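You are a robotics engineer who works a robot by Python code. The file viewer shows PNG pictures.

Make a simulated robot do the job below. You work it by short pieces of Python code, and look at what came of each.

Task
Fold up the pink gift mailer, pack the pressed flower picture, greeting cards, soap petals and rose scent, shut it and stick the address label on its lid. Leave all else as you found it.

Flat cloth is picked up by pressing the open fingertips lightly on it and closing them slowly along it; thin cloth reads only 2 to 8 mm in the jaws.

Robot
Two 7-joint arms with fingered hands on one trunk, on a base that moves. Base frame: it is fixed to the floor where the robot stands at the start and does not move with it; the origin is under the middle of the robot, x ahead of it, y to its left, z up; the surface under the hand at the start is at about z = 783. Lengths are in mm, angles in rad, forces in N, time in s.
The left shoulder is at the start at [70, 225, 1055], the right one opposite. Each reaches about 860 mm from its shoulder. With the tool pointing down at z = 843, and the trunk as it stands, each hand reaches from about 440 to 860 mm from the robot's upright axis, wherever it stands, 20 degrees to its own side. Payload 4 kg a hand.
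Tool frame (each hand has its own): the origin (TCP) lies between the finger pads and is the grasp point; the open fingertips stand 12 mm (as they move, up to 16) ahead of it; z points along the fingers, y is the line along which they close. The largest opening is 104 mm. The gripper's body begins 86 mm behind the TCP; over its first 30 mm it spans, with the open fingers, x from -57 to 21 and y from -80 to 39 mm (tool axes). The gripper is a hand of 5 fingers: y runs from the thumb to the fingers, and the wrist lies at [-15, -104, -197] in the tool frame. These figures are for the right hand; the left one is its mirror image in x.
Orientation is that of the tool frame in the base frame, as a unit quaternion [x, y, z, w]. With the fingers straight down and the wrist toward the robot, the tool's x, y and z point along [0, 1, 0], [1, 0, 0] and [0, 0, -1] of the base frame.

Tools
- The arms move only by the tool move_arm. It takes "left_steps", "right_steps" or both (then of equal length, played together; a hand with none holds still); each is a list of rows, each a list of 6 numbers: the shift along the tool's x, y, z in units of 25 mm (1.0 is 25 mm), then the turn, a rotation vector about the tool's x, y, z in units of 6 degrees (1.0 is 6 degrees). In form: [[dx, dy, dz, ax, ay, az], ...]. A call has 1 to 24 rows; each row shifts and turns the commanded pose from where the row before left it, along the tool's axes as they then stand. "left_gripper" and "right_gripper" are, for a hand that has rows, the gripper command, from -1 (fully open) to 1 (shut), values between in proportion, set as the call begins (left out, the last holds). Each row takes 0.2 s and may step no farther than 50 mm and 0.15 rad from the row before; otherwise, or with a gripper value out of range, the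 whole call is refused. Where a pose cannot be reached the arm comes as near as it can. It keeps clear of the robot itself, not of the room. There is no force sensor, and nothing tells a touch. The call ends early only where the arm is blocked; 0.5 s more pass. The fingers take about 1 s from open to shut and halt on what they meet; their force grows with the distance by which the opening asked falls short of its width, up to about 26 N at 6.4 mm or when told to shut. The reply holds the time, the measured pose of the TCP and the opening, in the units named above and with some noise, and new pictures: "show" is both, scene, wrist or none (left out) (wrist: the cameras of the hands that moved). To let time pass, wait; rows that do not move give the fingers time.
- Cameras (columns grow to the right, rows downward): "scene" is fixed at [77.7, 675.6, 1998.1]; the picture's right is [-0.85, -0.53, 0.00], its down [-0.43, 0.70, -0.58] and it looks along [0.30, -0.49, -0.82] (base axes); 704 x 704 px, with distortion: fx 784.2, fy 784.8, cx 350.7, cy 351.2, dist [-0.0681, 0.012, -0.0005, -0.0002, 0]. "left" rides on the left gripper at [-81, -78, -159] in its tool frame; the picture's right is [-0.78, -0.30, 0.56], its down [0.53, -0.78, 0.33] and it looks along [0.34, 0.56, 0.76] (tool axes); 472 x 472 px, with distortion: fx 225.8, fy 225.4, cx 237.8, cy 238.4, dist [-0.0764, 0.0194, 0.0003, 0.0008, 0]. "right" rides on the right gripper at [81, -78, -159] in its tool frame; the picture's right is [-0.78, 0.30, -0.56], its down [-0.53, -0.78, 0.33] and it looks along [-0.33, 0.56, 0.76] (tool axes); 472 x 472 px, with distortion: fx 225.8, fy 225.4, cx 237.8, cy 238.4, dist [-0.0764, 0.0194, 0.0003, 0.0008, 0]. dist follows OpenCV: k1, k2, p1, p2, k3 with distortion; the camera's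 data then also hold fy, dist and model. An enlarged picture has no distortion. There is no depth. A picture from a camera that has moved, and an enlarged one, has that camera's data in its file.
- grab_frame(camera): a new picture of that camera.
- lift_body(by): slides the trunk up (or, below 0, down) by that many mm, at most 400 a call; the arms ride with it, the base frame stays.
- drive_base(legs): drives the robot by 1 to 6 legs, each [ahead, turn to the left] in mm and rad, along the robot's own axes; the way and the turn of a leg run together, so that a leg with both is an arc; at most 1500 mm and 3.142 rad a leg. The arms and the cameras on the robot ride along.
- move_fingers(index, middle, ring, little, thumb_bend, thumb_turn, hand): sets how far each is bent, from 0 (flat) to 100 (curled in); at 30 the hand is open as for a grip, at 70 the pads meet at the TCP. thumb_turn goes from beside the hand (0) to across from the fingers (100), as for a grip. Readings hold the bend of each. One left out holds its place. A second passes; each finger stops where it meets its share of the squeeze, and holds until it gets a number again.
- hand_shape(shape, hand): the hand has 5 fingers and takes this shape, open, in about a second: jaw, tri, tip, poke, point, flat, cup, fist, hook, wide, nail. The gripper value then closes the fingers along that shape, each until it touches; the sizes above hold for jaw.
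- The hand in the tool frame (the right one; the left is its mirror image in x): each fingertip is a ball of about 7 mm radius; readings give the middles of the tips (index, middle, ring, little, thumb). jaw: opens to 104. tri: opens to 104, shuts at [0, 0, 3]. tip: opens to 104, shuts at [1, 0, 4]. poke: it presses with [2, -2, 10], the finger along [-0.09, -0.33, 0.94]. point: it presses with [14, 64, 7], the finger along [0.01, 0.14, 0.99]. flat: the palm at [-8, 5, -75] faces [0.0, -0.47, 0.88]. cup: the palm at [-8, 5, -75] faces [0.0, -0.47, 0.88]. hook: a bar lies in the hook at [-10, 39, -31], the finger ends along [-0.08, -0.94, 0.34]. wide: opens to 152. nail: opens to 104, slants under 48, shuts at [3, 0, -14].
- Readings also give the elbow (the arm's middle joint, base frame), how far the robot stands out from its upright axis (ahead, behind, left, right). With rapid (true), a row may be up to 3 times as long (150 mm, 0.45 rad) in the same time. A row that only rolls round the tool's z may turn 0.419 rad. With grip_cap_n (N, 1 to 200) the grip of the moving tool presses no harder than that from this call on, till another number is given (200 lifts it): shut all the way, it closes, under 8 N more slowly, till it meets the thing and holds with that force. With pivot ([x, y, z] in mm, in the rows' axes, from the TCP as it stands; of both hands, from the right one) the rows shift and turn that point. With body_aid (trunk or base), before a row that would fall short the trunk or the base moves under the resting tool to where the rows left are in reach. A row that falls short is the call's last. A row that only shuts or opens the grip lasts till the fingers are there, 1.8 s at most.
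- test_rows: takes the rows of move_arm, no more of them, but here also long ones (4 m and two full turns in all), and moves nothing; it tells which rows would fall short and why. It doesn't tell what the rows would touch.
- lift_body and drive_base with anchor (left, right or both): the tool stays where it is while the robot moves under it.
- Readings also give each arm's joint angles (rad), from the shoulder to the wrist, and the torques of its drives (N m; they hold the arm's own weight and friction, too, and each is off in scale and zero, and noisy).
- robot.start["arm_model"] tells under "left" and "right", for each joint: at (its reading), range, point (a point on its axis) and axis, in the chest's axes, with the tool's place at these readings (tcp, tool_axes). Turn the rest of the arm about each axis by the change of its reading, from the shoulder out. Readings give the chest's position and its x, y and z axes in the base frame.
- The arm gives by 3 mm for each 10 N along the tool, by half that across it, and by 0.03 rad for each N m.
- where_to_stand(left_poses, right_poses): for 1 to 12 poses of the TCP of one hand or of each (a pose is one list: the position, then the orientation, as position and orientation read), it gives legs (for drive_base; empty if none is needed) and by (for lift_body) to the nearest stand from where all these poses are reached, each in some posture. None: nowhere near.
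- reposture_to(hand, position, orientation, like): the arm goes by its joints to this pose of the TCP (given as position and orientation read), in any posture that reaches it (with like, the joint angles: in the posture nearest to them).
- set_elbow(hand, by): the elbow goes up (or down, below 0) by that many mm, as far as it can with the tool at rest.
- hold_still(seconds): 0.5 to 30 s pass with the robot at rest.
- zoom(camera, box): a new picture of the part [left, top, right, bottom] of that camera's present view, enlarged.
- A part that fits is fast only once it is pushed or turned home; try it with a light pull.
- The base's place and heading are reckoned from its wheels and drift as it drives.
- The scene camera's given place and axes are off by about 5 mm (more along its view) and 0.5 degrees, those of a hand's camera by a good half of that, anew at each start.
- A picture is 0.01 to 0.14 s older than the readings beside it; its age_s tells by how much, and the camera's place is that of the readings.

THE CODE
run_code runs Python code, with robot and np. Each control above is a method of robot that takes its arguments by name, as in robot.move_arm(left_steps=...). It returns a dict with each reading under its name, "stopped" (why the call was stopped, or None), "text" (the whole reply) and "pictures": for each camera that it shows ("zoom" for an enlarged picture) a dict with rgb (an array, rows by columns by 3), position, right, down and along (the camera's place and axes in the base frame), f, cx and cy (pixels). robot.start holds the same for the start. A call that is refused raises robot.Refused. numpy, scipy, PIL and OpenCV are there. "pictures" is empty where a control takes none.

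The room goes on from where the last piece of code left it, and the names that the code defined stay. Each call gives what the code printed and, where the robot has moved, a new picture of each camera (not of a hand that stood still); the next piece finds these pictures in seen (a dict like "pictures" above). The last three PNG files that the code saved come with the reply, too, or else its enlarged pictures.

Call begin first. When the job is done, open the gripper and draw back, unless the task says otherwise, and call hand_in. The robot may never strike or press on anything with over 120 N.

Request:
begin()

```text
The code runs in /workdir/runs/start0.
time: 0.0
left_position: [606.5, 27.2, 1024.7]
left_orientation: [0.707, 0.708, 0.0, 0.0]
left_opening: 103.7
left_shape: jaw
left_bend: [30.0, 30.0, 30.0, 30.0, 30.0, 97.0]
left_fingertips: [[-5.6, 58.2, 3.9], [11.2, 58.6, 4.1], [27.6, 60.3, 0.4], [43.1, 57.2, -19.0], [-0.1, -59.2, 1.5]]
left_joint angles: [1.349, 0.051, -0.663, 1.492, 0.492, -2.011, 0.737]
left_joint torques: [16.47, 1.22, 5.2, 1.02, -0.49, 0.52, -0.12]
left_elbow: [393.8, 231.8, 999.8]
right_position: [476.2, -368.6, 1002.9]
right_orientation: [0.707, 0.707, 0.0, 0.0]
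right_opening: 103.6
right_shape: jaw
right_bend: [30.0, 30.0, 30.0, 30.0, 30.0, 97.0]
right_fingertips: [[6.1, 58.0, 2.6], [-10.7, 59.3, 4.1], [-27.9, 58.4, 0.0], [-43.7, 57.3, -19.2], [0.4, -58.0, 1.6]]
right_joint angles: [1.031, 1.244, -0.415, 2.037, -1.847, 1.696, -2.564]
right_joint torques: [9.64, 6.15, 6.42, -0.65, -0.33, -0.7, -0.04]
right_elbow: [177.8, -535.5, 1013.7]
trunk travel left (down, up): [-550.0, 390.0]
robot x, y, heading: [-1.4, 0.3, 0.003]
stands out: [682.0, 270.0, 308.0, 612.0]
chest position: [-0.2, 0.2, 1054.9]
chest axes: [[1.0, 0.0, -0.0002], [0.0, 1.0, 0.0002], [0.0002, -0.0002, 1.0]]
at 0 s; pictures: scene, right, left
```

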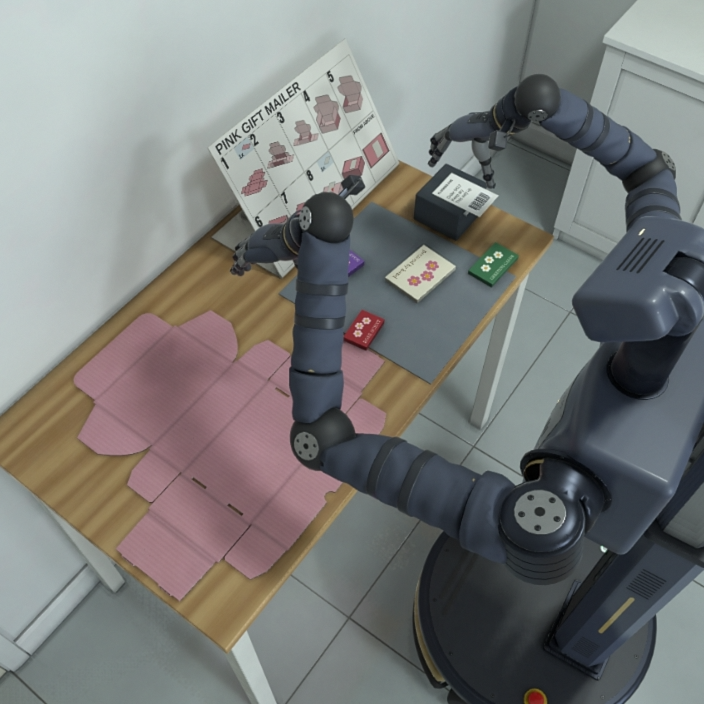

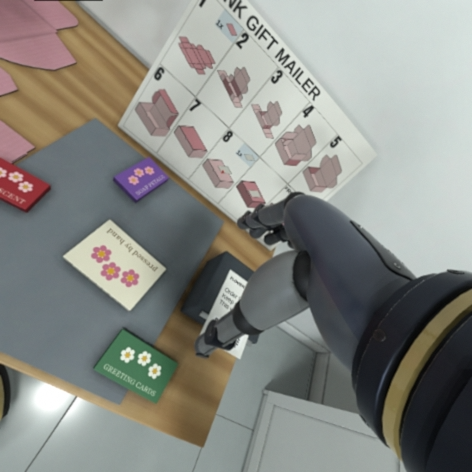

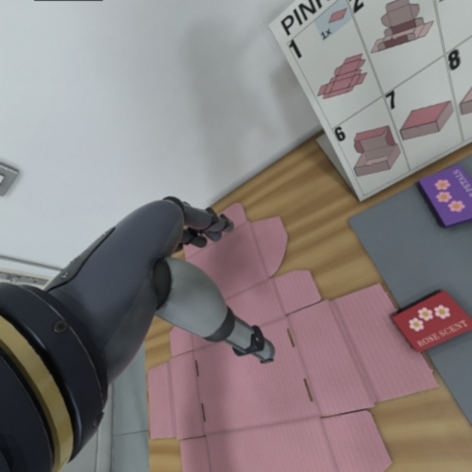

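```python
from PIL import Image
import json
print(robot.start.keys())
print(json.dumps(robot.start['arm_model'],default=lambda o:np.array(o).tolist())[:4000])
def save(p,name):
    Image.fromarray(p['rgb']).save(name)
z=robot.zoom(camera='right',box=[110,0,380,250]); save(z['pictures']['zoom'],'a.png')
z=robot.zoom(camera='scene',box=[200,30,410,240]); save(z['pictures']['zoom'],'b.png')
z=robot.zoom(camera='scene',box=[60,280,400,620]); save(z['pictures']['zoom'],'c.png')
print({k:(v if k!='rgb' else v.shape) for k,v in z['pictures']['zoom'].items()})
print({k:(v if k!='rgb' else v.shape) for k,v in robot.start['pictures']['left'].items()})
```

```text
dict_keys(['stopped', 'text', 'time', 'left_position', 'left_orientation', 'left_opening', 'left_shape', 'left_bend', 'left_fingertips', 'left_joint angles', 'left_joint torques', 'left_elbow', 'right_position', 'right_orientation', 'right_opening', 'right_shape', 'right_bend', 'right_fingertips', 'right_joint angles', 'right_joint torques', 'right_elbow', 'trunk travel left (down, up)', 'robot x, y, heading', 'stands out', 'chest position', 'chest axes', 'pictures', 'arm_model'])
{"left": {"at": [1.34896, 0.05009, -0.6627, 1.49191, 0.49166, -2.0101, 0.7374], "range": [[-1.15192, 2.96706], [-0.40143, 2.56563], [-2.56563, 2.56563], [0.03491, 2.51327], [-2.86234, 2.86234], [-2.00713, 2.00713], [-3.00197, 3.00197]], "point": [[69.8, 155.2, 0.1], [69.8, 225.2, 0.0], [166.3, 230.1, -21.7], [395.4, 229.4, -57.1], [442.2, 171.0, 11.0], [501.1, 42.7, 167.5], [534.2, 42.7, 123.6]], "axis": [[0.0, -1.0, 0.0002], [0.2198, 0.0002, 0.9756], [-0.9743, -0.05, 0.2195], [-0.0968, -0.7874, -0.6088], [-0.2794, 0.6085, -0.7427], [-0.5363, -0.7405, -0.4049], [-0.602, -0.0007, 0.7985]], "slides": [false, false, false, false, false, false, false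], "tcp": [605.6, 27.8, -29.7], "tool_axes": [[-0.0007, 1.0, 0.0003], [1.0, 0.0007, 0.0002], [0.0002, 0.0003, -1.0]]}, "right": {"at": [1.03219, 1.24407, -0.41609, 2.03767, -1.84621, 1.69611, -2.56371], "range": [[-1.15192, 2.96706], [-0.40143, 2.56563], [-2.56563, 2.56563], [0.03491, 2.51327], [-2.86234, 2.86234], [-2.00713, 2.00713], [-3.00197, 3.00197]], "point": [[69.8, -154.8, 0.1], [69.8, -224.8, 0.1], [97.1, -318.6, -16.2], [176.7, -534.8, -42.4], [247.2, -496.7, 19.5], [371.2, -382.4, 146.0], [404.3, -382.4, 102.1]], "axis": [[0.0, -1.0, 0.0002], [-0.5129, -0.0001, -0.8585], [0.2755, -0.9471, -0.1645], [-0.5364, -0.2935, 0.7913], [0.5883, 0.5422, 0.5999], [-0.4363, 0.8375, -0.329], [0.602, 0.0, -0.7985]], "slides": [false, false, false, false, false, false, false], "tcp": [475.7, -367.5, -51.3], "tool_axes": [[-0.0001, 1.0, -0.0001], [1.0, 0.0001, 0.0002], [0.0002, -0.0001, -1.0]]}}
{'position': array([  77.7,  675.6, 1998.1]), 'right': array([-0.8511, -0.5251,  0.    ]), 'down': array([-0.4293,  0.6959, -0.5757]), 'along': array([ 0.3023, -0.49  , -0.8176]), 'f': 1597.6, 'cx': 602.5, 'cy': 146.5, 'age_s': 0.095, 'rgb': (704, 704, 3)}
{'position': array([ 528.4,  -53.1, 1184.6]), 'right': array([-0.2955, -0.7758, -0.5576]), 'down': array([-0.7774,  0.5344, -0.3316]), 'along': array([ 0.5552,  0.3355, -0.761 ]), 'f': 225.8, 'cx': 237.8, 'cy': 238.4, 'fy': 225.4, 'dist': array([-0.0764,  0.0194,  0.0003,  0.0008,  0.    ]), 'model': 'radial', 'age_s': 0.079, 'rgb': (472, 472, 3)}
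at 0 s; pictures: a.png, b.png, c.png
```

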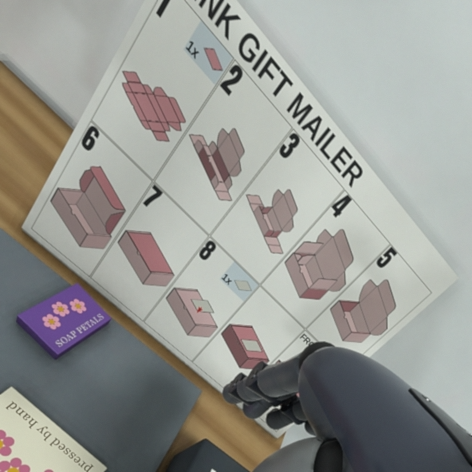

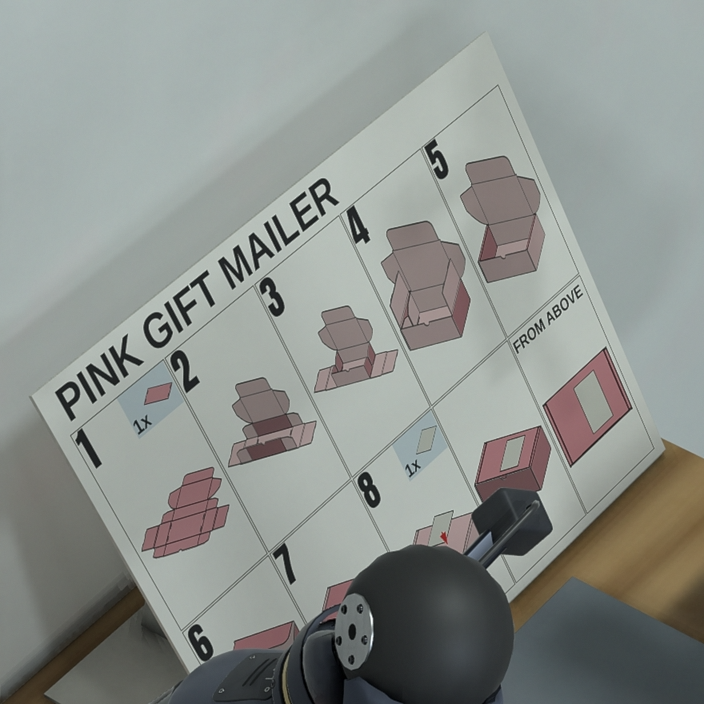

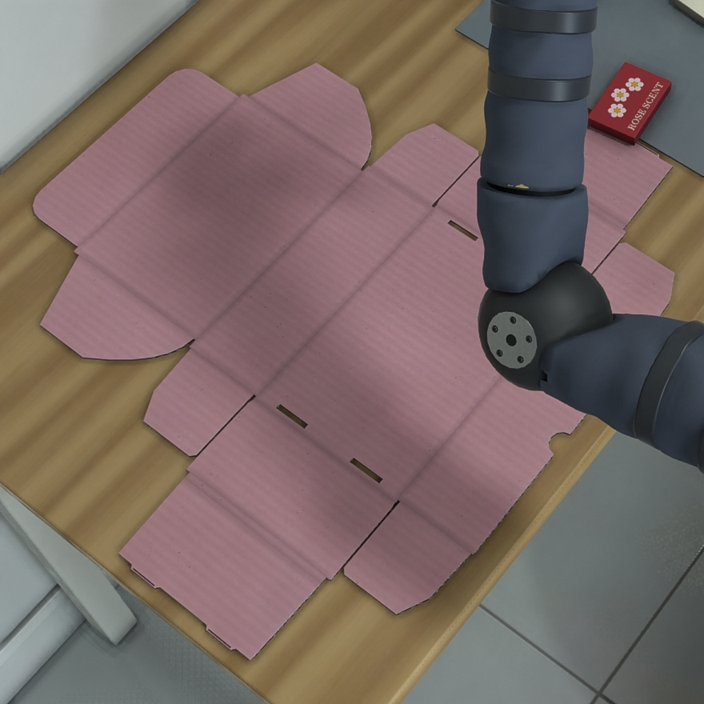

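```python
def zs(cam,box,name=None):
    z=robot.zoom(camera=cam,box=box)['pictures']['zoom']
    if name: save(z,name)
    return z
a=zs('scene',[235,120,305,190],'a.png')
b=zs('scene',[300,65,380,145],'b.png')
c=zs('right',[130,60,260,190],'c.png')
```

```text
at 0 s; pictures: a.png, b.png, c.png
```

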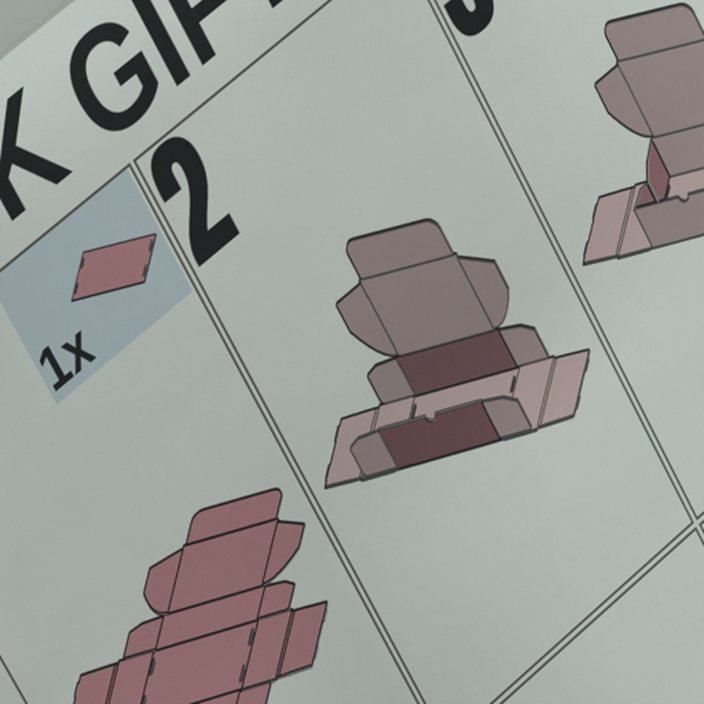

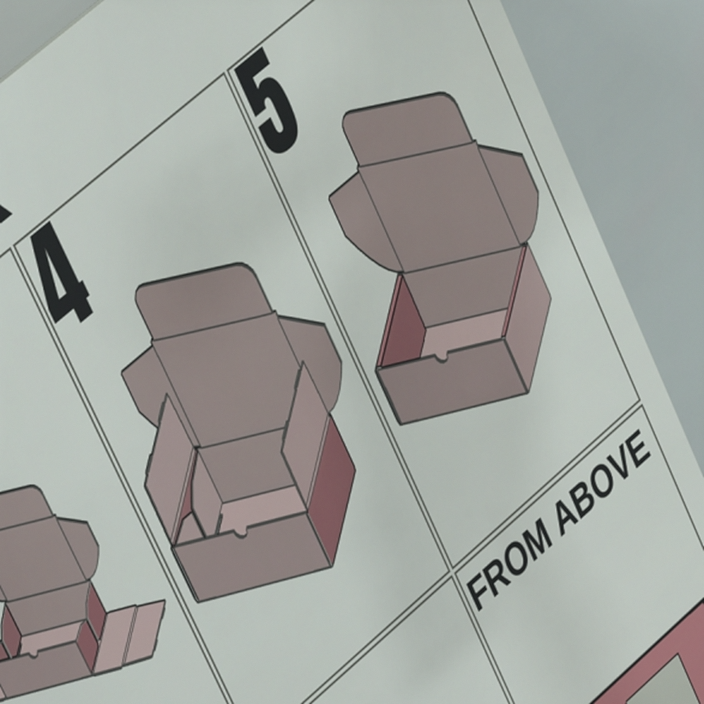

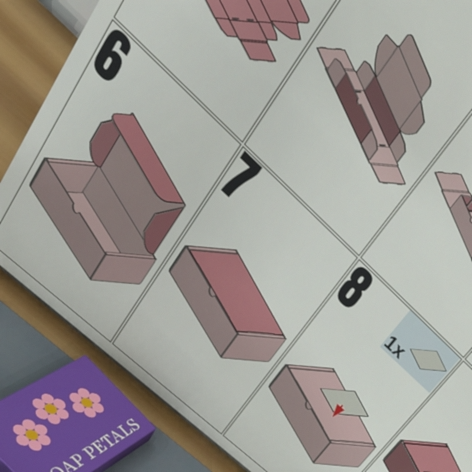

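```python
a=zs('scene',[400,140,520,260],'a.png')
b=zs('scene',[330,115,400,185],'b.png')
c=zs('right',[150,220,290,380],'c.png')
```

```text
at 0 s; pictures: a.png, b.png, c.png
```

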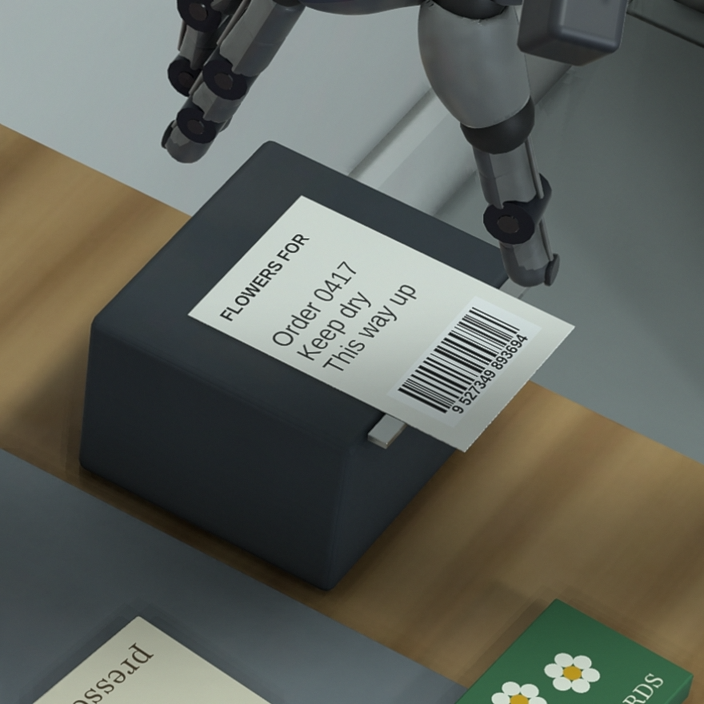

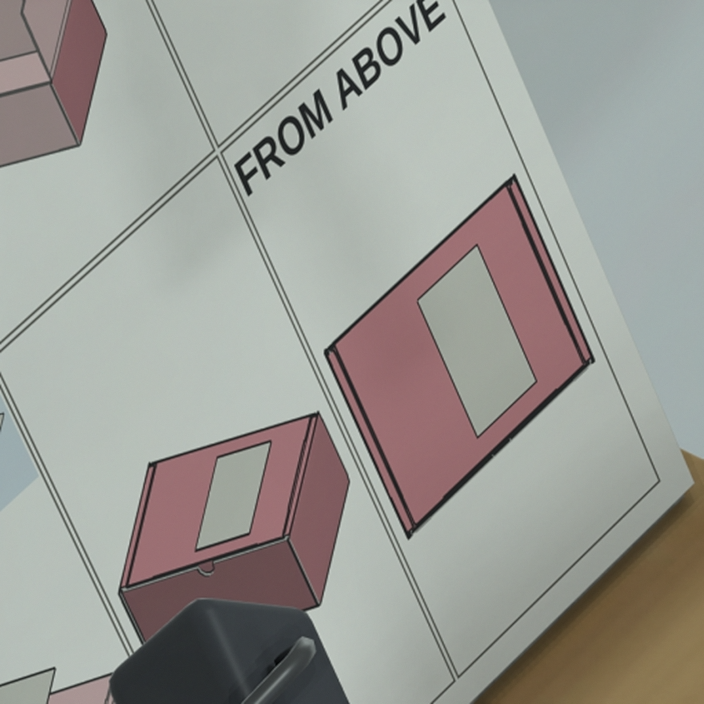

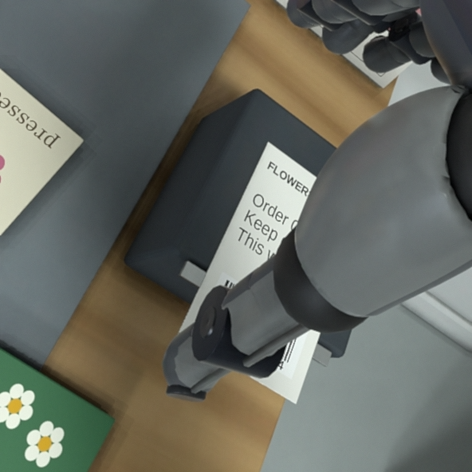

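```python
import cv2, time
from scipy.spatial.transform import Rotation as Rot
np.set_printoptions(precision=3,suppress=True,linewidth=160)
def camR(p):
    R=np.array([p['right'],p['down'],p['along']],float)
    u,s,vt=np.linalg.svd(R); return u@vt
def camK(p):
    return np.array([[p['f'],0,p['cx']],[0,p.get('fy',p['f']),p['cy']],[0,0,1.]]), np.array(p.get('dist',np.zeros(5)),float)
def ray(p,uv):
    K,d=camK(p)
    n=cv2.undistortPointsIter(np.array(uv,float).reshape(-1,1,2),K,d,None,None,(3,50,1e-9)).reshape(-1,2)
    v=np.c_[n,np.ones(len(n))]@camR(p)
    return v/np.linalg.norm(v,axis=1,keepdims=True)
def onz(p,uv,z):
    v=ray(p,uv); o=np.array(p['position'],float)
    return o+v*((z-o[2])/v[:,2])[:,None]
def onplane(p,uv,pt,n):
    v=ray(p,uv); o=np.array(p['position'],float); n=np.array(n,float)
    return o+v*(((np.array(pt)-o)@n)/(v@n))[:,None]
def proj(p,P):
    P=np.array(P,float).reshape(-1,3)
    c=(P-np.array(p['position']))@camR(p).T
    K,d=camK(p)
    x=c[:,0]/c[:,2]; y=c[:,1]/c[:,2]; r2=x*x+y*y
    k=1+d[0]*r2+d[1]*r2*r2
    xd=x*k+2*d[2]*x*y+d[3]*(r2+2*x*x); yd=y*k+d[2]*(r2+2*y*y)+2*d[3]*x*y
    uv=np.c_[K[0,0]*xd+K[0,2],K[1,1]*yd+K[1,2]]
    uv[c[:,2]<=1]=-1e4
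    return uv
def tri(obs):
    A=np.zeros((3,3)); b=np.zeros(3); L=[]
    for p,uv in obs:
        v=ray(p,[uv])[0]; o=np.array(p['position'],float); M=np.eye(3)-np.outer(v,v); A+=M; b+=M@o; L.append((M,o))
    X=np.linalg.solve(A,b)
    return X,[float(np.linalg.norm(M@(X-o))) for M,o in L]
def topview(p,x0,x1,y0,y1,z,s=1.5,grid=50,name=None):
    # picture: up=+x, left=+y
    H=int((x1-x0)*s); W=int((y1-y0)*s)
    X=x1-(np.arange(H)+.5)/s; Y=y1-(np.arange(W)+.5)/s
    XX,YY=np.meshgrid(X,Y,indexing='ij')
    uv=proj(p,np.c_[XX.ravel(),YY.ravel(),np.full(XX.size,z)]).reshape(H,W,2).astype(np.float32)
    im=cv2.remap(p['rgb'],uv[...,0],uv[...,1],cv2.INTER_CUBIC)
    im=np.ascontiguousarray(im)
    if grid:
        ov=im.copy()
        for x in range(int(np.ceil(x0/grid))*grid,int(x1)+1,grid):
            r=int((x1-x)*s); cv2.line(ov,(0,r),(W,r),(0,255,255),1); cv2.putText(im,str(x),(2,r-2),0,.4,(255,255,0),1)
        for y in range(int(np.ceil(y0/grid))*grid,int(y1)+1,grid):
            c=int((y1-y)*s); cv2.line(ov,(c,0),(c,H),(0,255,255),1); cv2.putText(im,str(y),(c+2,12),0,.4,(255,255,0),1)
        im=cv2.addWeighted(im,.75,ov,.25,0)
    if name: Image.fromarray(im).save(name)
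    return im
S0=robot.grab_frame(camera='scene')['pictures']['scene']
topview(S0,280,920,-480,720,783,s=1.0,name='a.png')
Z0=zs('scene',[60,280,400,620])
topview(Z0,300,880,20,660,785,s=1.6,name='b.png')
```

```text
at 0 s; pictures: a.png, b.png
```

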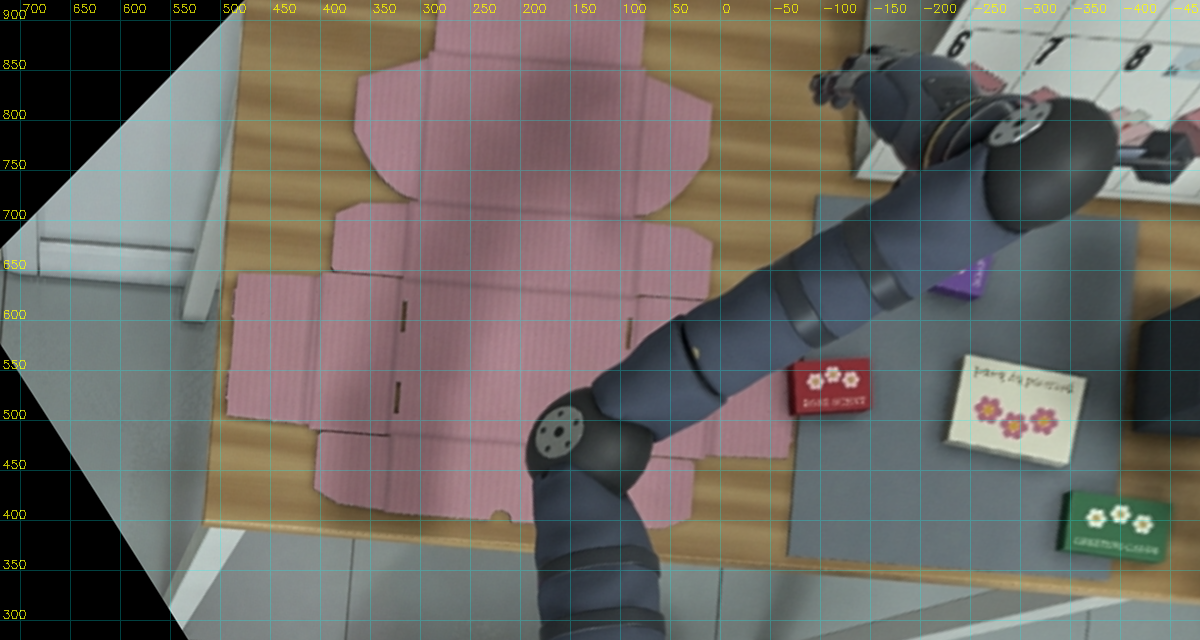

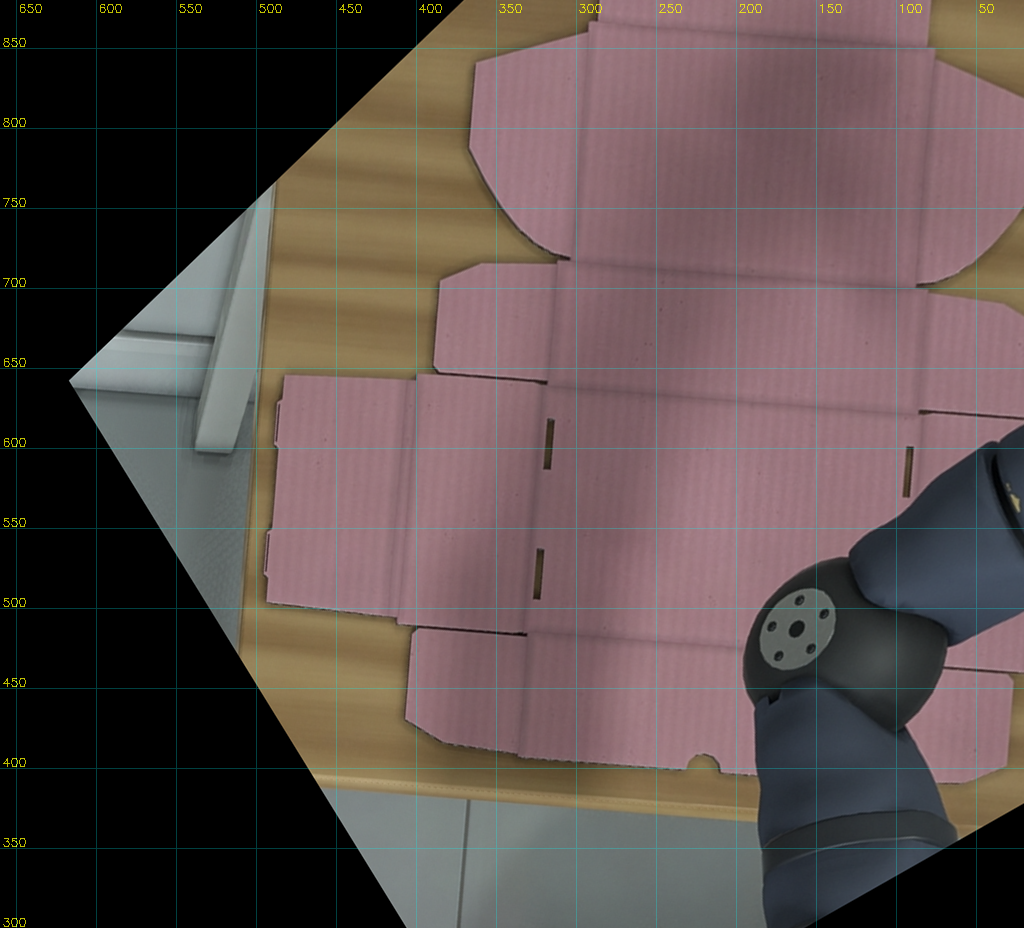

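```python
ST=dict(robot.start)
def upd(r):
    global ST
    for k,v in r.items():
        if k not in('pictures','text'): ST[k]=v
    return r
def pose(h):
    return np.array(ST[h+'_position'],float), Rot.from_quat(ST[h+'_orientation']).as_matrix()
def tips(h):
    p,R=pose(h); return p+np.array(ST[h+'_fingertips'])@R.T
def Rz(d): return Rot.from_euler('z',d,degrees=True).as_matrix()
def Ry(d): return Rot.from_euler('y',d,degrees=True).as_matrix()
def Rx(d): return Rot.from_euler('x',d,degrees=True).as_matrix()
RD=np.array([[0,1,0],[1,0,0],[0,0,-1.]])
def rows_between(p0,R0,p1,R1,n):
    out=[]; rv=Rot.from_matrix(R0.T@R1).as_rotvec(); R=R0.copy()
    for i in range(n):
        d=R.T@((p1-p0)/n)
        out.append(list(d/25)+list(np.degrees(rv/n)/6))
        R=R@Rot.from_rotvec(rv/n).as_matrix()
    return out
def nsteps(p0,R0,p1,R1,v,w):
    a=np.degrees(np.linalg.norm(Rot.from_matrix(R0.T@R1).as_rotvec()))
    return max(1,int(np.ceil(np.linalg.norm(p1-p0)/v-1e-6)),int(np.ceil(a/w-1e-6)))
a=zs('left',[280,240,472,432],'a.png')
b=zs('left',[140,280,300,440],'b.png')
c=zs('right',[0,0,160,160],'c.png')
```

```text
at 0 s; pictures: a.png, b.png, c.png
```

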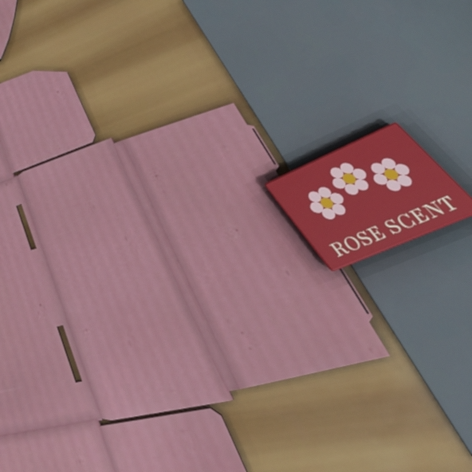

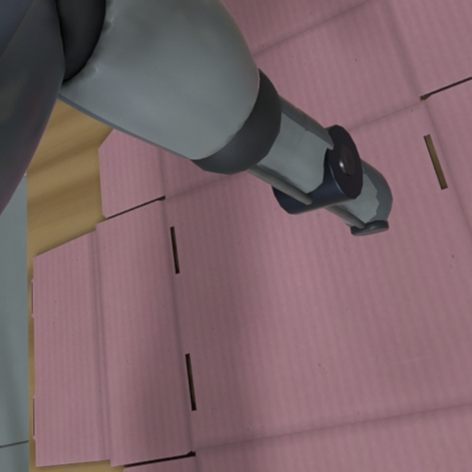

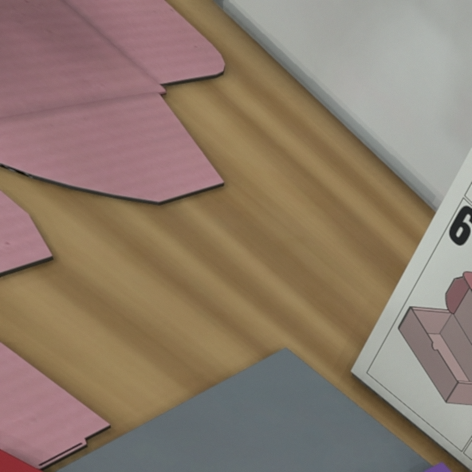

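```python
for sh in ['flat','cup','hook','point','poke','fist','wide','tip','nail','jaw']:
    r=upd(robot.hand_shape(shape=sh,hand='right'))
    print(sh,r['right_bend'],r['right_opening'],r['right_fingertips'])
for b in [0,10,20,30,40,50,60,70,80,100]:
    r=upd(robot.move_fingers(index=b,middle=b,ring=b,little=b,thumb_bend=0,thumb_turn=0,hand='right'))
    print(b,r['right_bend'],r['right_fingertips'])
r=upd(robot.move_fingers(index=0,middle=0,ring=0,little=0,hand='right'))
for tt in [0,50,100]:
  for b in [0,30,50,70,100]:
    r=upd(robot.move_fingers(thumb_bend=b,thumb_turn=tt,hand='right'))
    print('thumb',tt,b,r['right_bend'][4:],r['right_fingertips'][4])
r=upd(robot.hand_shape(shape='jaw',hand='right'))
print(r['text'])
```

```text
flat [0.0, 2.0, 3.0, 4.0, 34.0, 21.0] 0.0 [[12.2, 94.7, -22.9], [-11.9, 104.6, -17.7], [-32.8, 95.1, -21.3], [-53.0, 73.7, -31.1], [47.6, 50.6, -43.5]]
cup [0.0, 0.0, 0.0, 0.0, 71.0, 12.0] 59.0 [[18.4, 98.6, -28.7], [-9.2, 110.1, -23.4], [-38.4, 101.0, -29.2], [-63.4, 75.9, -38.9], [51.7, 43.7, -37.4]]
hook [58.0, 51.0, 54.0, 62.0, 77.0, 14.0] 40.2 [[8.4, 33.7, -15.7], [-9.7, 39.4, -9.0], [-28.9, 34.3, -14.9], [-46.3, 26.0, -28.0], [47.4, 48.8, -41.8]]
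point [28.0, 96.0, 98.0, 95.0, 100.0, 61.0] 0.3 [[13.8, 64.4, -1.4], [-10.4, -7.5, -51.8], [-24.6, -8.6, -59.3], [-37.4, -10.5, -59.7], [18.3, 32.0, -26.5]]
poke [70.0, 90.0, 93.0, 91.0, 100.0, 87.0] 0.3 [[1.9, 0.8, 3.2], [-8.3, -2.4, -42.0], [-25.1, -7.5, -50.7], [-37.1, -9.3, -55.3], [14.9, 2.2, -37.7]]
fist [97.0, 96.0, 98.0, 95.0, 93.0, 62.0] 0.3 [[5.4, -5.5, -53.2], [-10.4, -8.3, -51.2], [-25.3, -10.2, -58.9], [-36.6, -10.2, -60.1], [22.2, 21.5, -20.5]]
wide [19.0, 19.0, 21.0, 15.0, 0.0, 81.0] 126.5 [[6.0, 77.4, -10.3], [-11.2, 78.5, -10.7], [-30.1, 72.6, -10.5], [-45.4, 69.1, -28.4], [1.0, -81.1, -13.1]]
tip [30.0, 92.0, 92.0, 92.0, 29.0, 96.0] 98.1 [[0.0, 58.8, 1.6], [-8.6, -2.6, -45.3], [-25.1, -7.1, -51.0], [-36.7, -7.3, -55.6], [0.7, -61.3, 0.7]]
nail [31.0, 93.0, 95.0, 96.0, 30.0, 97.0] 98.2 [[0.4, 58.4, 2.0], [-8.9, -3.9, -45.8], [-24.4, -6.9, -55.3], [-36.5, -8.1, -61.3], [0.2, -59.6, 2.2]]
jaw [31.0, 33.0, 37.0, 41.0, 30.0, 97.0] 99.7 [[5.8, 59.5, 3.0], [-10.6, 55.0, 4.8], [-26.3, 49.9, 1.8], [-43.9, 48.3, -13.8], [0.2, -59.6, 2.2]]
0 [4.0, 6.0, 0.0, 25.0, 3.0, 67.0] [[10.7, 91.4, -19.5], [-11.0, 98.6, -13.2], [-31.3, 96.8, -22.4], [-48.3, 59.9, -20.3], [46.9, -78.2, -16.2]]
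10 [10.0, 10.0, 10.0, 10.0, 4.0, 28.0] [[10.0, 85.3, -13.0], [-10.7, 91.8, -8.6], [-30.0, 87.1, -13.8], [-50.2, 70.5, -28.3], [92.4, -63.7, -52.4]]
20 [21.0, 20.0, 20.0, 20.0, 3.0, 3.0] [[6.6, 73.2, -4.5], [-10.6, 75.7, 0.2], [-28.5, 72.9, -5.2], [-46.2, 62.9, -22.9], [107.3, -46.8, -87.1]]
30 [30.0, 30.0, 30.0, 30.0, 6.0, 0.0] [[6.0, 58.6, 3.2], [-11.1, 59.3, 4.7], [-27.0, 60.9, -0.2], [-43.6, 56.7, -18.9], [107.2, -44.2, -88.2]]
40 [39.0, 39.0, 40.0, 39.0, 6.0, 0.0] [[6.1, 46.3, 3.7], [-11.2, 46.4, 4.0], [-27.1, 47.1, 0.7], [-42.9, 48.8, -15.6], [107.2, -44.2, -88.2]]
50 [50.0, 50.0, 50.0, 40.0, 6.0, 0.0] [[5.7, 32.5, 3.7], [-11.1, 32.7, 3.9], [-27.2, 34.1, 1.2], [-44.1, 46.2, -13.9], [107.2, -44.2, -88.2]]
60 [60.0, 59.0, 60.0, 48.0, 5.0, 0.0] [[5.6, 19.6, 3.5], [-10.9, 22.3, 4.5], [-27.4, 21.4, 0.3], [-45.9, 34.2, -10.1], [106.4, -44.6, -88.9]]
70 [69.0, 69.0, 70.0, 54.0, 5.0, 0.0] [[5.9, 7.1, 4.0], [-11.3, 8.1, 3.8], [-27.0, 8.9, 0.1], [-41.6, 26.3, -9.2], [106.4, -44.6, -88.9]]
80 [76.0, 79.0, 79.0, 61.0, 5.0, 0.0] [[5.1, -6.5, -5.6], [-10.1, -9.4, -14.2], [-25.7, -10.2, -17.1], [-41.0, 17.4, -9.2], [106.4, -44.6, -88.9]]
100 [83.0, 92.0, 92.0, 72.0, 4.0, 0.0] [[4.5, -16.7, -22.0], [-10.3, -18.7, -42.1], [-23.2, -22.0, -46.8], [-36.4, 0.3, -12.1], [106.4, -44.6, -88.9]]
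thumb 0 0 [4.0, 0.0] [106.4, -44.6, -88.9]
thumb 0 30 [29.0, 1.0] [107.9, -28.2, -80.3]
thumb 0 50 [34.0, 10.0] [105.9, -17.4, -75.8]
thumb 0 70 [33.0, 8.0] [96.7, 12.0, -65.7]
thumb 0 100 [97.0, 26.0] [57.8, 40.9, -52.1]
thumb 50 0 [12.0, 43.0] [75.7, -66.0, -28.9]
thumb 50 30 [30.0, 49.0] [70.5, -56.2, -20.4]
thumb 50 50 [32.0, 58.0] [69.2, -44.8, -16.7]
thumb 50 70 [12.0, 49.0] [63.6, -15.8, -10.7]
thumb 50 100 [93.0, 25.0] [39.7, 29.9, -27.8]
thumb 100 0 [12.0, 45.0] [70.1, -69.6, -27.1]
thumb 100 30 [30.0, 94.0] [7.8, -60.0, 2.2]
thumb 100 50 [32.0, 100.0] [-2.9, -49.3, 4.9]
thumb 100 70 [32.0, 100.0] [-2.4, -14.7, 4.7]
thumb 100 100 [77.0, 83.0] [6.0, 16.8, -5.0]
time: 44.1
left_position: [606.5, 27.2, 1024.8]
left_orientation: [0.707, 0.708, 0.0, 0.0]
left_opening: 103.7
left_shape: jaw
left_bend: [30.0, 30.0, 30.0, 30.0, 30.0, 97.0]
left_fingertips: [[-5.6, 58.2, 3.9], [11.2, 58.6, 4.1], [27.6, 60.3, 0.4], [43.1, 57.2, -19.0], [-0.1, -59.2, 1.5]]
left_joint angles: [1.349, 0.051, -0.663, 1.492, 0.492, -2.011, 0.737]
left_joint torques: [16.68, 0.88, 5.06, 1.02, -0.51, 0.56, -0.11]
left_elbow: [393.8, 231.8, 999.8]
right_position: [476.2, -368.6, 1002.9]
right_orientation: [0.707, 0.707, 0.0, 0.0]
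right_opening: 98.4
right_shape: jaw
right_bend: [30.0, 30.0, 31.0, 32.0, 34.0, 97.0]
right_fingertips: [[6.1, 58.7, 3.4], [-10.2, 58.7, 3.8], [-27.5, 59.8, 0.3], [-42.6, 55.2, -18.8], [-0.3, -58.0, 1.5]]
right_joint angles: [1.031, 1.244, -0.415, 2.037, -1.847, 1.696, -2.564]
right_joint torques: [9.98, 6.19, 6.27, -0.56, -0.34, -0.68, -0.05]
right_elbow: [177.8, -535.5, 1013.7]
trunk travel left (down, up): [-550.0, 390.0]
robot x, y, heading: [-1.4, 0.3, 0.003]
stands out: [682.0, 270.0, 308.0, 612.0]
chest position: [-0.2, 0.2, 1054.9]
chest axes: [[1.0, 0.0, -0.0002], [0.0, 1.0, 0.0002], [0.0002, -0.0002, 1.0]]
at 44 s; pictures: scene, right
```

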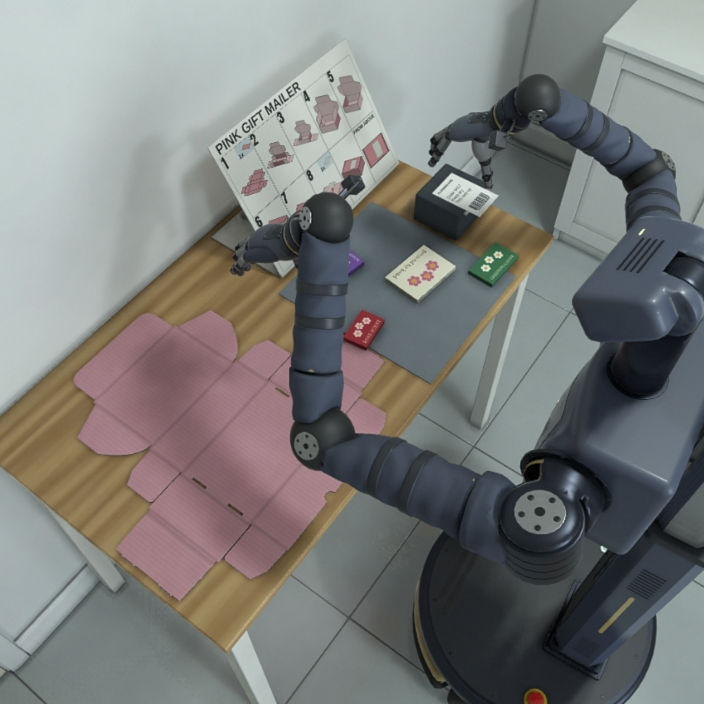

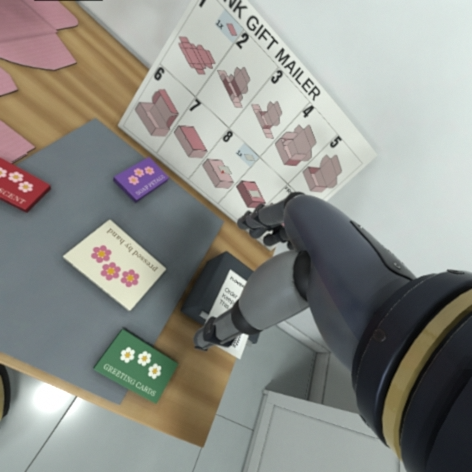

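```python
from scipy.optimize import least_squares
AM=robot.start['arm_model']
def fk(h,q,chest=None,full=False):
    m=AM[h]; R=np.eye(3); t=np.zeros(3); pts=[]
    for i in range(7):
        a=np.array(m['axis'][i]); a=a/np.linalg.norm(a); p=np.array(m['point'][i])
        pts.append(R@p+t)
        th=q[i]-m['at'][i]; Kx=np.array([[0,-a[2],a[1]],[a[2],0,-a[0]],[-a[1],a[0],0]])
        Ri=np.eye(3)+np.sin(th)*Kx+(1-np.cos(th))*Kx@Kx
        t=R@(p-Ri@p)+t; R=R@Ri
    P=R@np.array(m['tcp'])+t; RR=R@np.array(m['tool_axes']).T
    cp,cR=chest if chest is not None else (np.array(ST['chest position']),np.array(ST['chest axes']).T)
    if full: return cp+cR@P,cR@RR,np.array([cp+cR@x for x in pts])
    return cp+cR@P,cR@RR
def ik(h,p,R,q0,chest=None,wq=2.0):
    rg=np.array(AM[h]['range']); q0=np.clip(np.array(q0,float),rg[:,0]+.031,rg[:,1]-.031)
    def f(q):
        P,RR=fk(h,q,chest)
        return np.r_[P-p,200*Rot.from_matrix(R.T@RR).as_rotvec(),wq*(q-q0)]
    s=least_squares(f,q0,bounds=(rg[:,0]+.03,rg[:,1]-.03),max_nfev=60)
    return s.x,float(np.linalg.norm(s.fun[:6]))
def margin(h,q):
    rg=np.array(AM[h]['range']); return np.minimum(q-rg[:,0],rg[:,1]-q)
def iks(h,p,R,n=12,chest=None,seed=0):
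    rg=np.array(AM[h]['range']); rs=np.random.RandomState(seed); out=[]
    for i in range(n):
        q0=np.array(ST[h+'_joint angles']) if i==0 else rs.uniform(rg[:,0],rg[:,1])
        q,e=ik(h,p,R,q0,chest,wq=.5)
        if e<2: out.append(q)
    return out
for h in('left','right'):
    print(fk(h,ST[h+'_joint angles'],full=True))
CMD={h:pose(h) for h in('left','right')}
CMD['left']=(CMD['left'][0],RD.copy()); CMD['right']=(CMD['right'][0],RD.copy())
def sync(h=None):
    for k in([h] if h else['left','right']): CMD[k]=pose(k)
def err(h):
    p,R=pose(h); return p-CMD[h][0], np.degrees(Rot.from_matrix(R@CMD[h][1].T).as_rotvec())
def status(hs=('left','right')):
    for h in hs:
        e=err(h); print(h,'p',pose(h)[0],'err',e[0].round(1),e[1].round(1),'open',ST[h+'_opening'],'q',np.array(ST[h+'_joint angles']).round(2),'elb',np.array(ST[h+'_elbow']).round(0))
def expand(h,wps,v,w):
    p0,R0=CMD[h]; out=[]
    for (p1,R1) in wps:
        p1=p0 if p1 is None else np.array(p1,float); R1=R0 if R1 is None else R1
        n=nsteps(p0,R0,p1,R1,v,w); rv=Rot.from_matrix(R0.T@R1).as_rotvec()
        for i in range(1,n+1): out.append((p0+(p1-p0)*i/n,R0@Rot.from_rotvec(rv*i/n).as_matrix()))
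        p0,R0=p1,R1
    return out
def torows(h,seq):
    p0,R0=CMD[h]; rows=[]
    for p1,R1 in seq:
        rows.append([float(x) for x in list(R0.T@(p1-p0)/25)+list(np.degrees(Rot.from_matrix(R0.T@R1).as_rotvec())/6)]); p0,R0=p1,R1
    return rows
def play(L=None,R=None,gl=None,gr=None,quiet=False,**kw):
    seqs={h:s for h,s in(('left',L),('right',R)) if s}
    n=max(len(s) for s in seqs.values())
    for h in seqs: seqs[h]=list(seqs[h])+[seqs[h][-1]]*(n-len(seqs[h]))
    for i in range(0,n,24):
        a=dict(kw)
        for h,s in seqs.items(): a[h+'_steps']=torows(h,s[i:i+24])
        if i==0:
            if gl is not None: a['left_gripper']=gl
            if gr is not None: a['right_gripper']=gr
        r=upd(robot.move_arm(**a))
        if r['stopped']:
            print('STOPPED',r['stopped']); 
            for h in seqs: sync(h)
            status(list(seqs)); return False
        for h,s in seqs.items(): CMD[h]=s[i:i+24][-1]
    if not quiet: status(list(seqs))
    return True
def go(h,wps,v=30,w=7,g=None,**kw):
    s=expand(h,wps,v,w)
    return play(L=s,gl=g,**kw) if h=='left' else play(R=s,gr=g,**kw)
def mv(h,p=None,R=None,**kw): return go(h,[(p,R)],**kw)
def rel(h,d,**kw): return go(h,[(CMD[h][0]+np.array(d,float),None)],**kw)
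def test(h,wps,v=30,w=7):
    s=expand(h,wps,1e4,170)
    r=robot.test_rows(**{h+'_steps':torows(h,s)}); return r['text']
def grab(cam): return robot.grab_frame(camera=cam)['pictures'][cam]
print(test('left',[([560,420,1000],RD)]))
mv('left',[560,420,1000],RD)
```

```text
(array([ 605.368,   28.552, 1024.917]), array([[-0.001,  1.   , -0.001],
       [ 1.   ,  0.001,  0.002],
       [ 0.002, -0.001, -1.   ]]), array([[  69.6  ,  155.4  , 1055.017],
       [  69.6  ,  225.4  , 1054.931],
       [ 166.092,  230.394, 1033.218],
       [ 395.186,  229.907,  997.777],
       [ 442.038,  171.497, 1065.832],
       [ 501.053,   43.135, 1222.238],
       [ 534.11 ,   43.211, 1178.306]]))
(array([ 475.657, -367.615, 1003.366]), array([[ 0.001,  1.   ,  0.   ],
       [ 1.   , -0.001,  0.   ],
       [ 0.   ,  0.   , -1.   ]]), array([[  69.6  , -154.6  , 1054.955],
       [  69.6  , -224.6  , 1054.941],
       [  96.883, -318.395, 1038.581],
       [ 176.448, -534.59 , 1012.237],
       [ 247.007, -496.591, 1074.132],
       [ 371.151, -382.485, 1200.665],
       [ 404.25 , -382.5  , 1156.764]]))
every row is in reach
left fingertips at the last pose, as now bent (base frame): [[617.0, 414.0, 997.0], [618.0, 431.0, 996.0], [619.0, 448.0, 1001.0], [616.0, 463.0, 1020.0], [500.0, 420.0, 998.0]]
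left p [559.3 421.2 999.3] err [-0.7  1.2 -0.7] [0.  0.  0.1] open 103.7 q [ 1.24  1.16 -0.68  1.66  1.23 -1.56  0.34] elb [ 213.  524. 1024.]
at 47 s; pictures: scene, left
```

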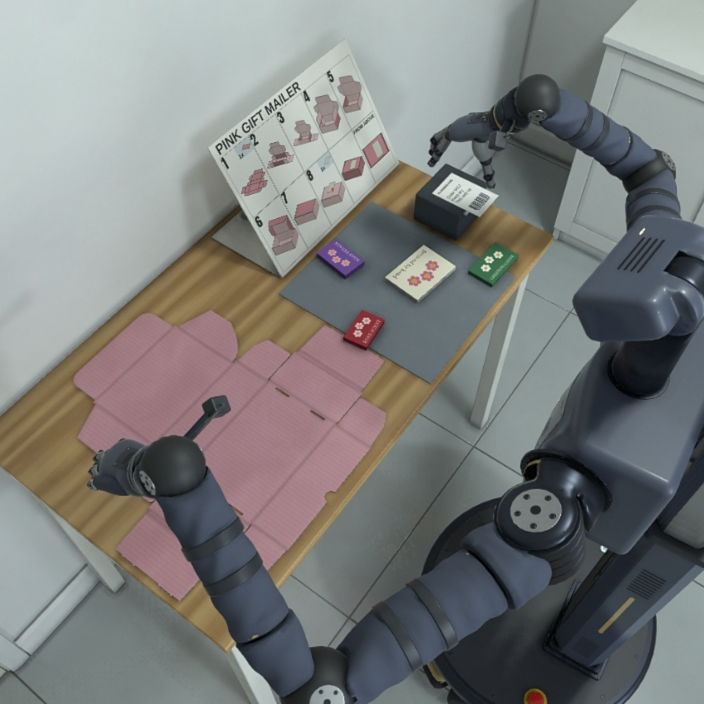

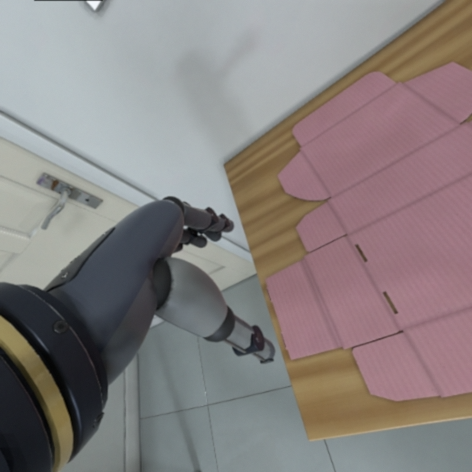

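```python
S1=grab('scene')
Z1=zs('scene',[200,290,420,510])
topview(Z1,340,760,-180,240,785,s=2.2,name='a.png')
Z2=zs('scene',[270,160,560,450])
topview(Z2,300,760,-620,-40,783,s=1.6,name='b.png')
Z3=zs('scene',[255,160,365,270],'c.png')
```

```text
at 47 s; pictures: a.png, b.png, c.png
```

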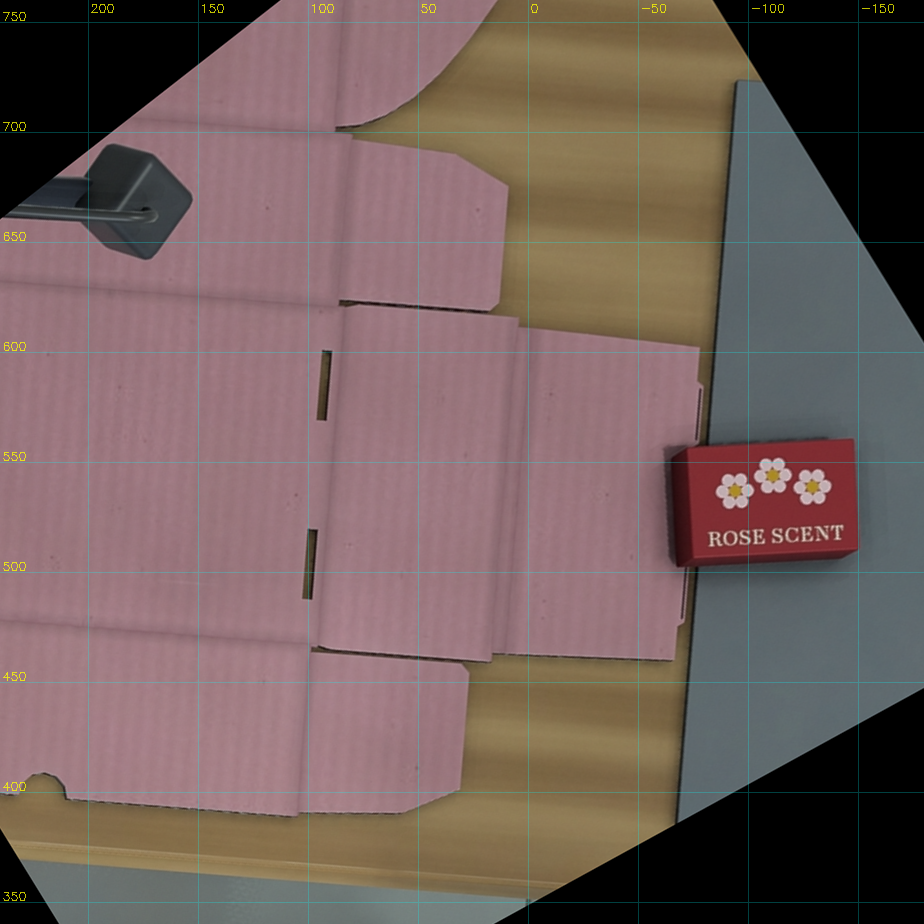

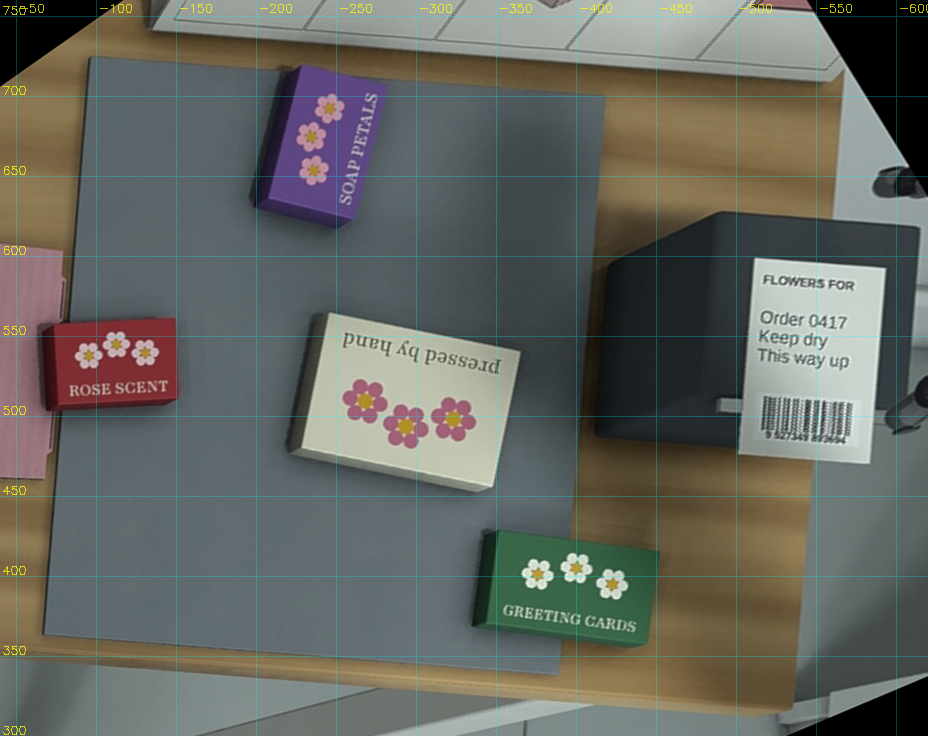

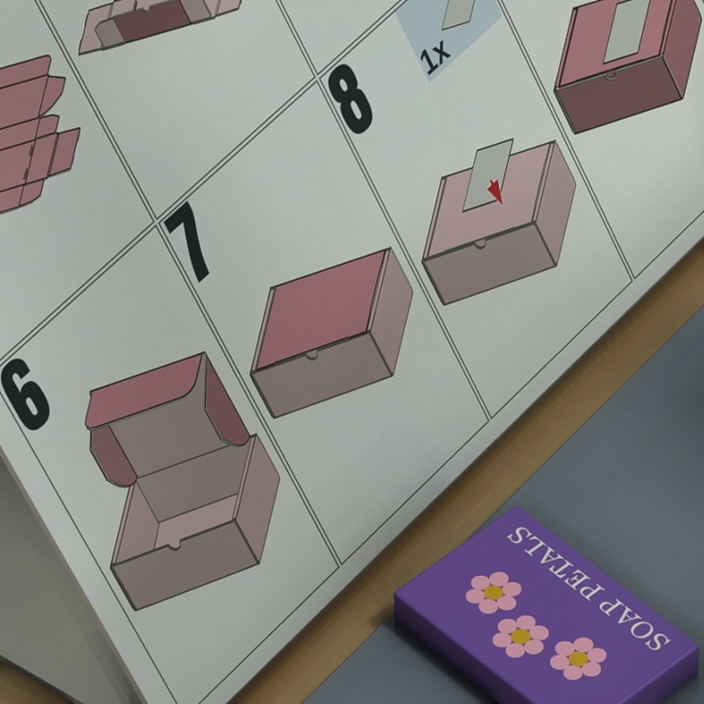

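```python
BX=dict(c=np.array([552.9,207.9,783.]),yaw=-4.41)
def W(u,v,w=0,B=None):
    B=B or BX; return B['c']+Rz(B['yaw'])@np.array([u,v,w],float)
def Lc(P,B=None):
    B=B or BX; return (np.array(P,float)-B['c'])@Rz(B['yaw'])
def locview(p,u0,u1,v0,v1,w,s=3,grid=20,name=None,B=None):
    B=B or BX
    H=int((u1-u0)*s); Wd=int((v1-v0)*s)
    U=u1-(np.arange(H)+.5)/s; V=v1-(np.arange(Wd)+.5)/s
    UU,VV=np.meshgrid(U,V,indexing='ij')
    P=np.c_[UU.ravel(),VV.ravel(),np.full(UU.size,w)]@Rz(B['yaw']).T+B['c']
    uv=proj(p,P).reshape(H,Wd,2).astype(np.float32)
    im=np.ascontiguousarray(cv2.remap(p['rgb'],uv[...,0],uv[...,1],cv2.INTER_CUBIC))
    if grid:
        ov=im.copy()
        for x in range(int(np.ceil(u0/grid))*grid,int(u1)+1,grid):
            r=int((u1-x)*s); cv2.line(ov,(0,r),(Wd,r),(0,255,255),1); cv2.putText(im,str(x),(2,r-2),0,.4,(255,255,0),1); cv2.putText(ov,str(x),(2,r-2),0,.4,(255,255,0),1)
        for y in range(int(np.ceil(v0/grid))*grid,int(v1)+1,grid):
            c=int((v1-y)*s); cv2.line(ov,(c,0),(c,H),(0,255,255),1); cv2.putText(im,str(y),(c+2,12),0,.4,(255,255,0),1); cv2.putText(ov,str(y),(c+2,12),0,.4,(255,255,0),1)
        im=cv2.addWeighted(im,.8,ov,.2,0)
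    if name: Image.fromarray(im).save(name)
    return im
def zoomat(cam,P,half,name=None,ref=None):
    ref=ref or grab(cam); c=proj(ref,P)[0]; n=ref['rgb'].shape[0]
    c=np.clip(c,half,n-half)
    return zs(cam,[int(c[0]-half),int(c[1]-half),int(c[0]-half)+2*half,int(c[1]-half)+2*half],name)
z=zoomat('scene',W(0,-170),90,ref=S1); locview(z,-170,170,-300,-40,2,s=3,name='a.png')
z=zoomat('scene',W(260,-90),90,ref=S1); locview(z,120,400,-220,40,2,s=3,name='b.png')
z=zoomat('left',W(-100,170),60,'c.png')
```

```text
at 47 s; pictures: a.png, b.png, c.png
```

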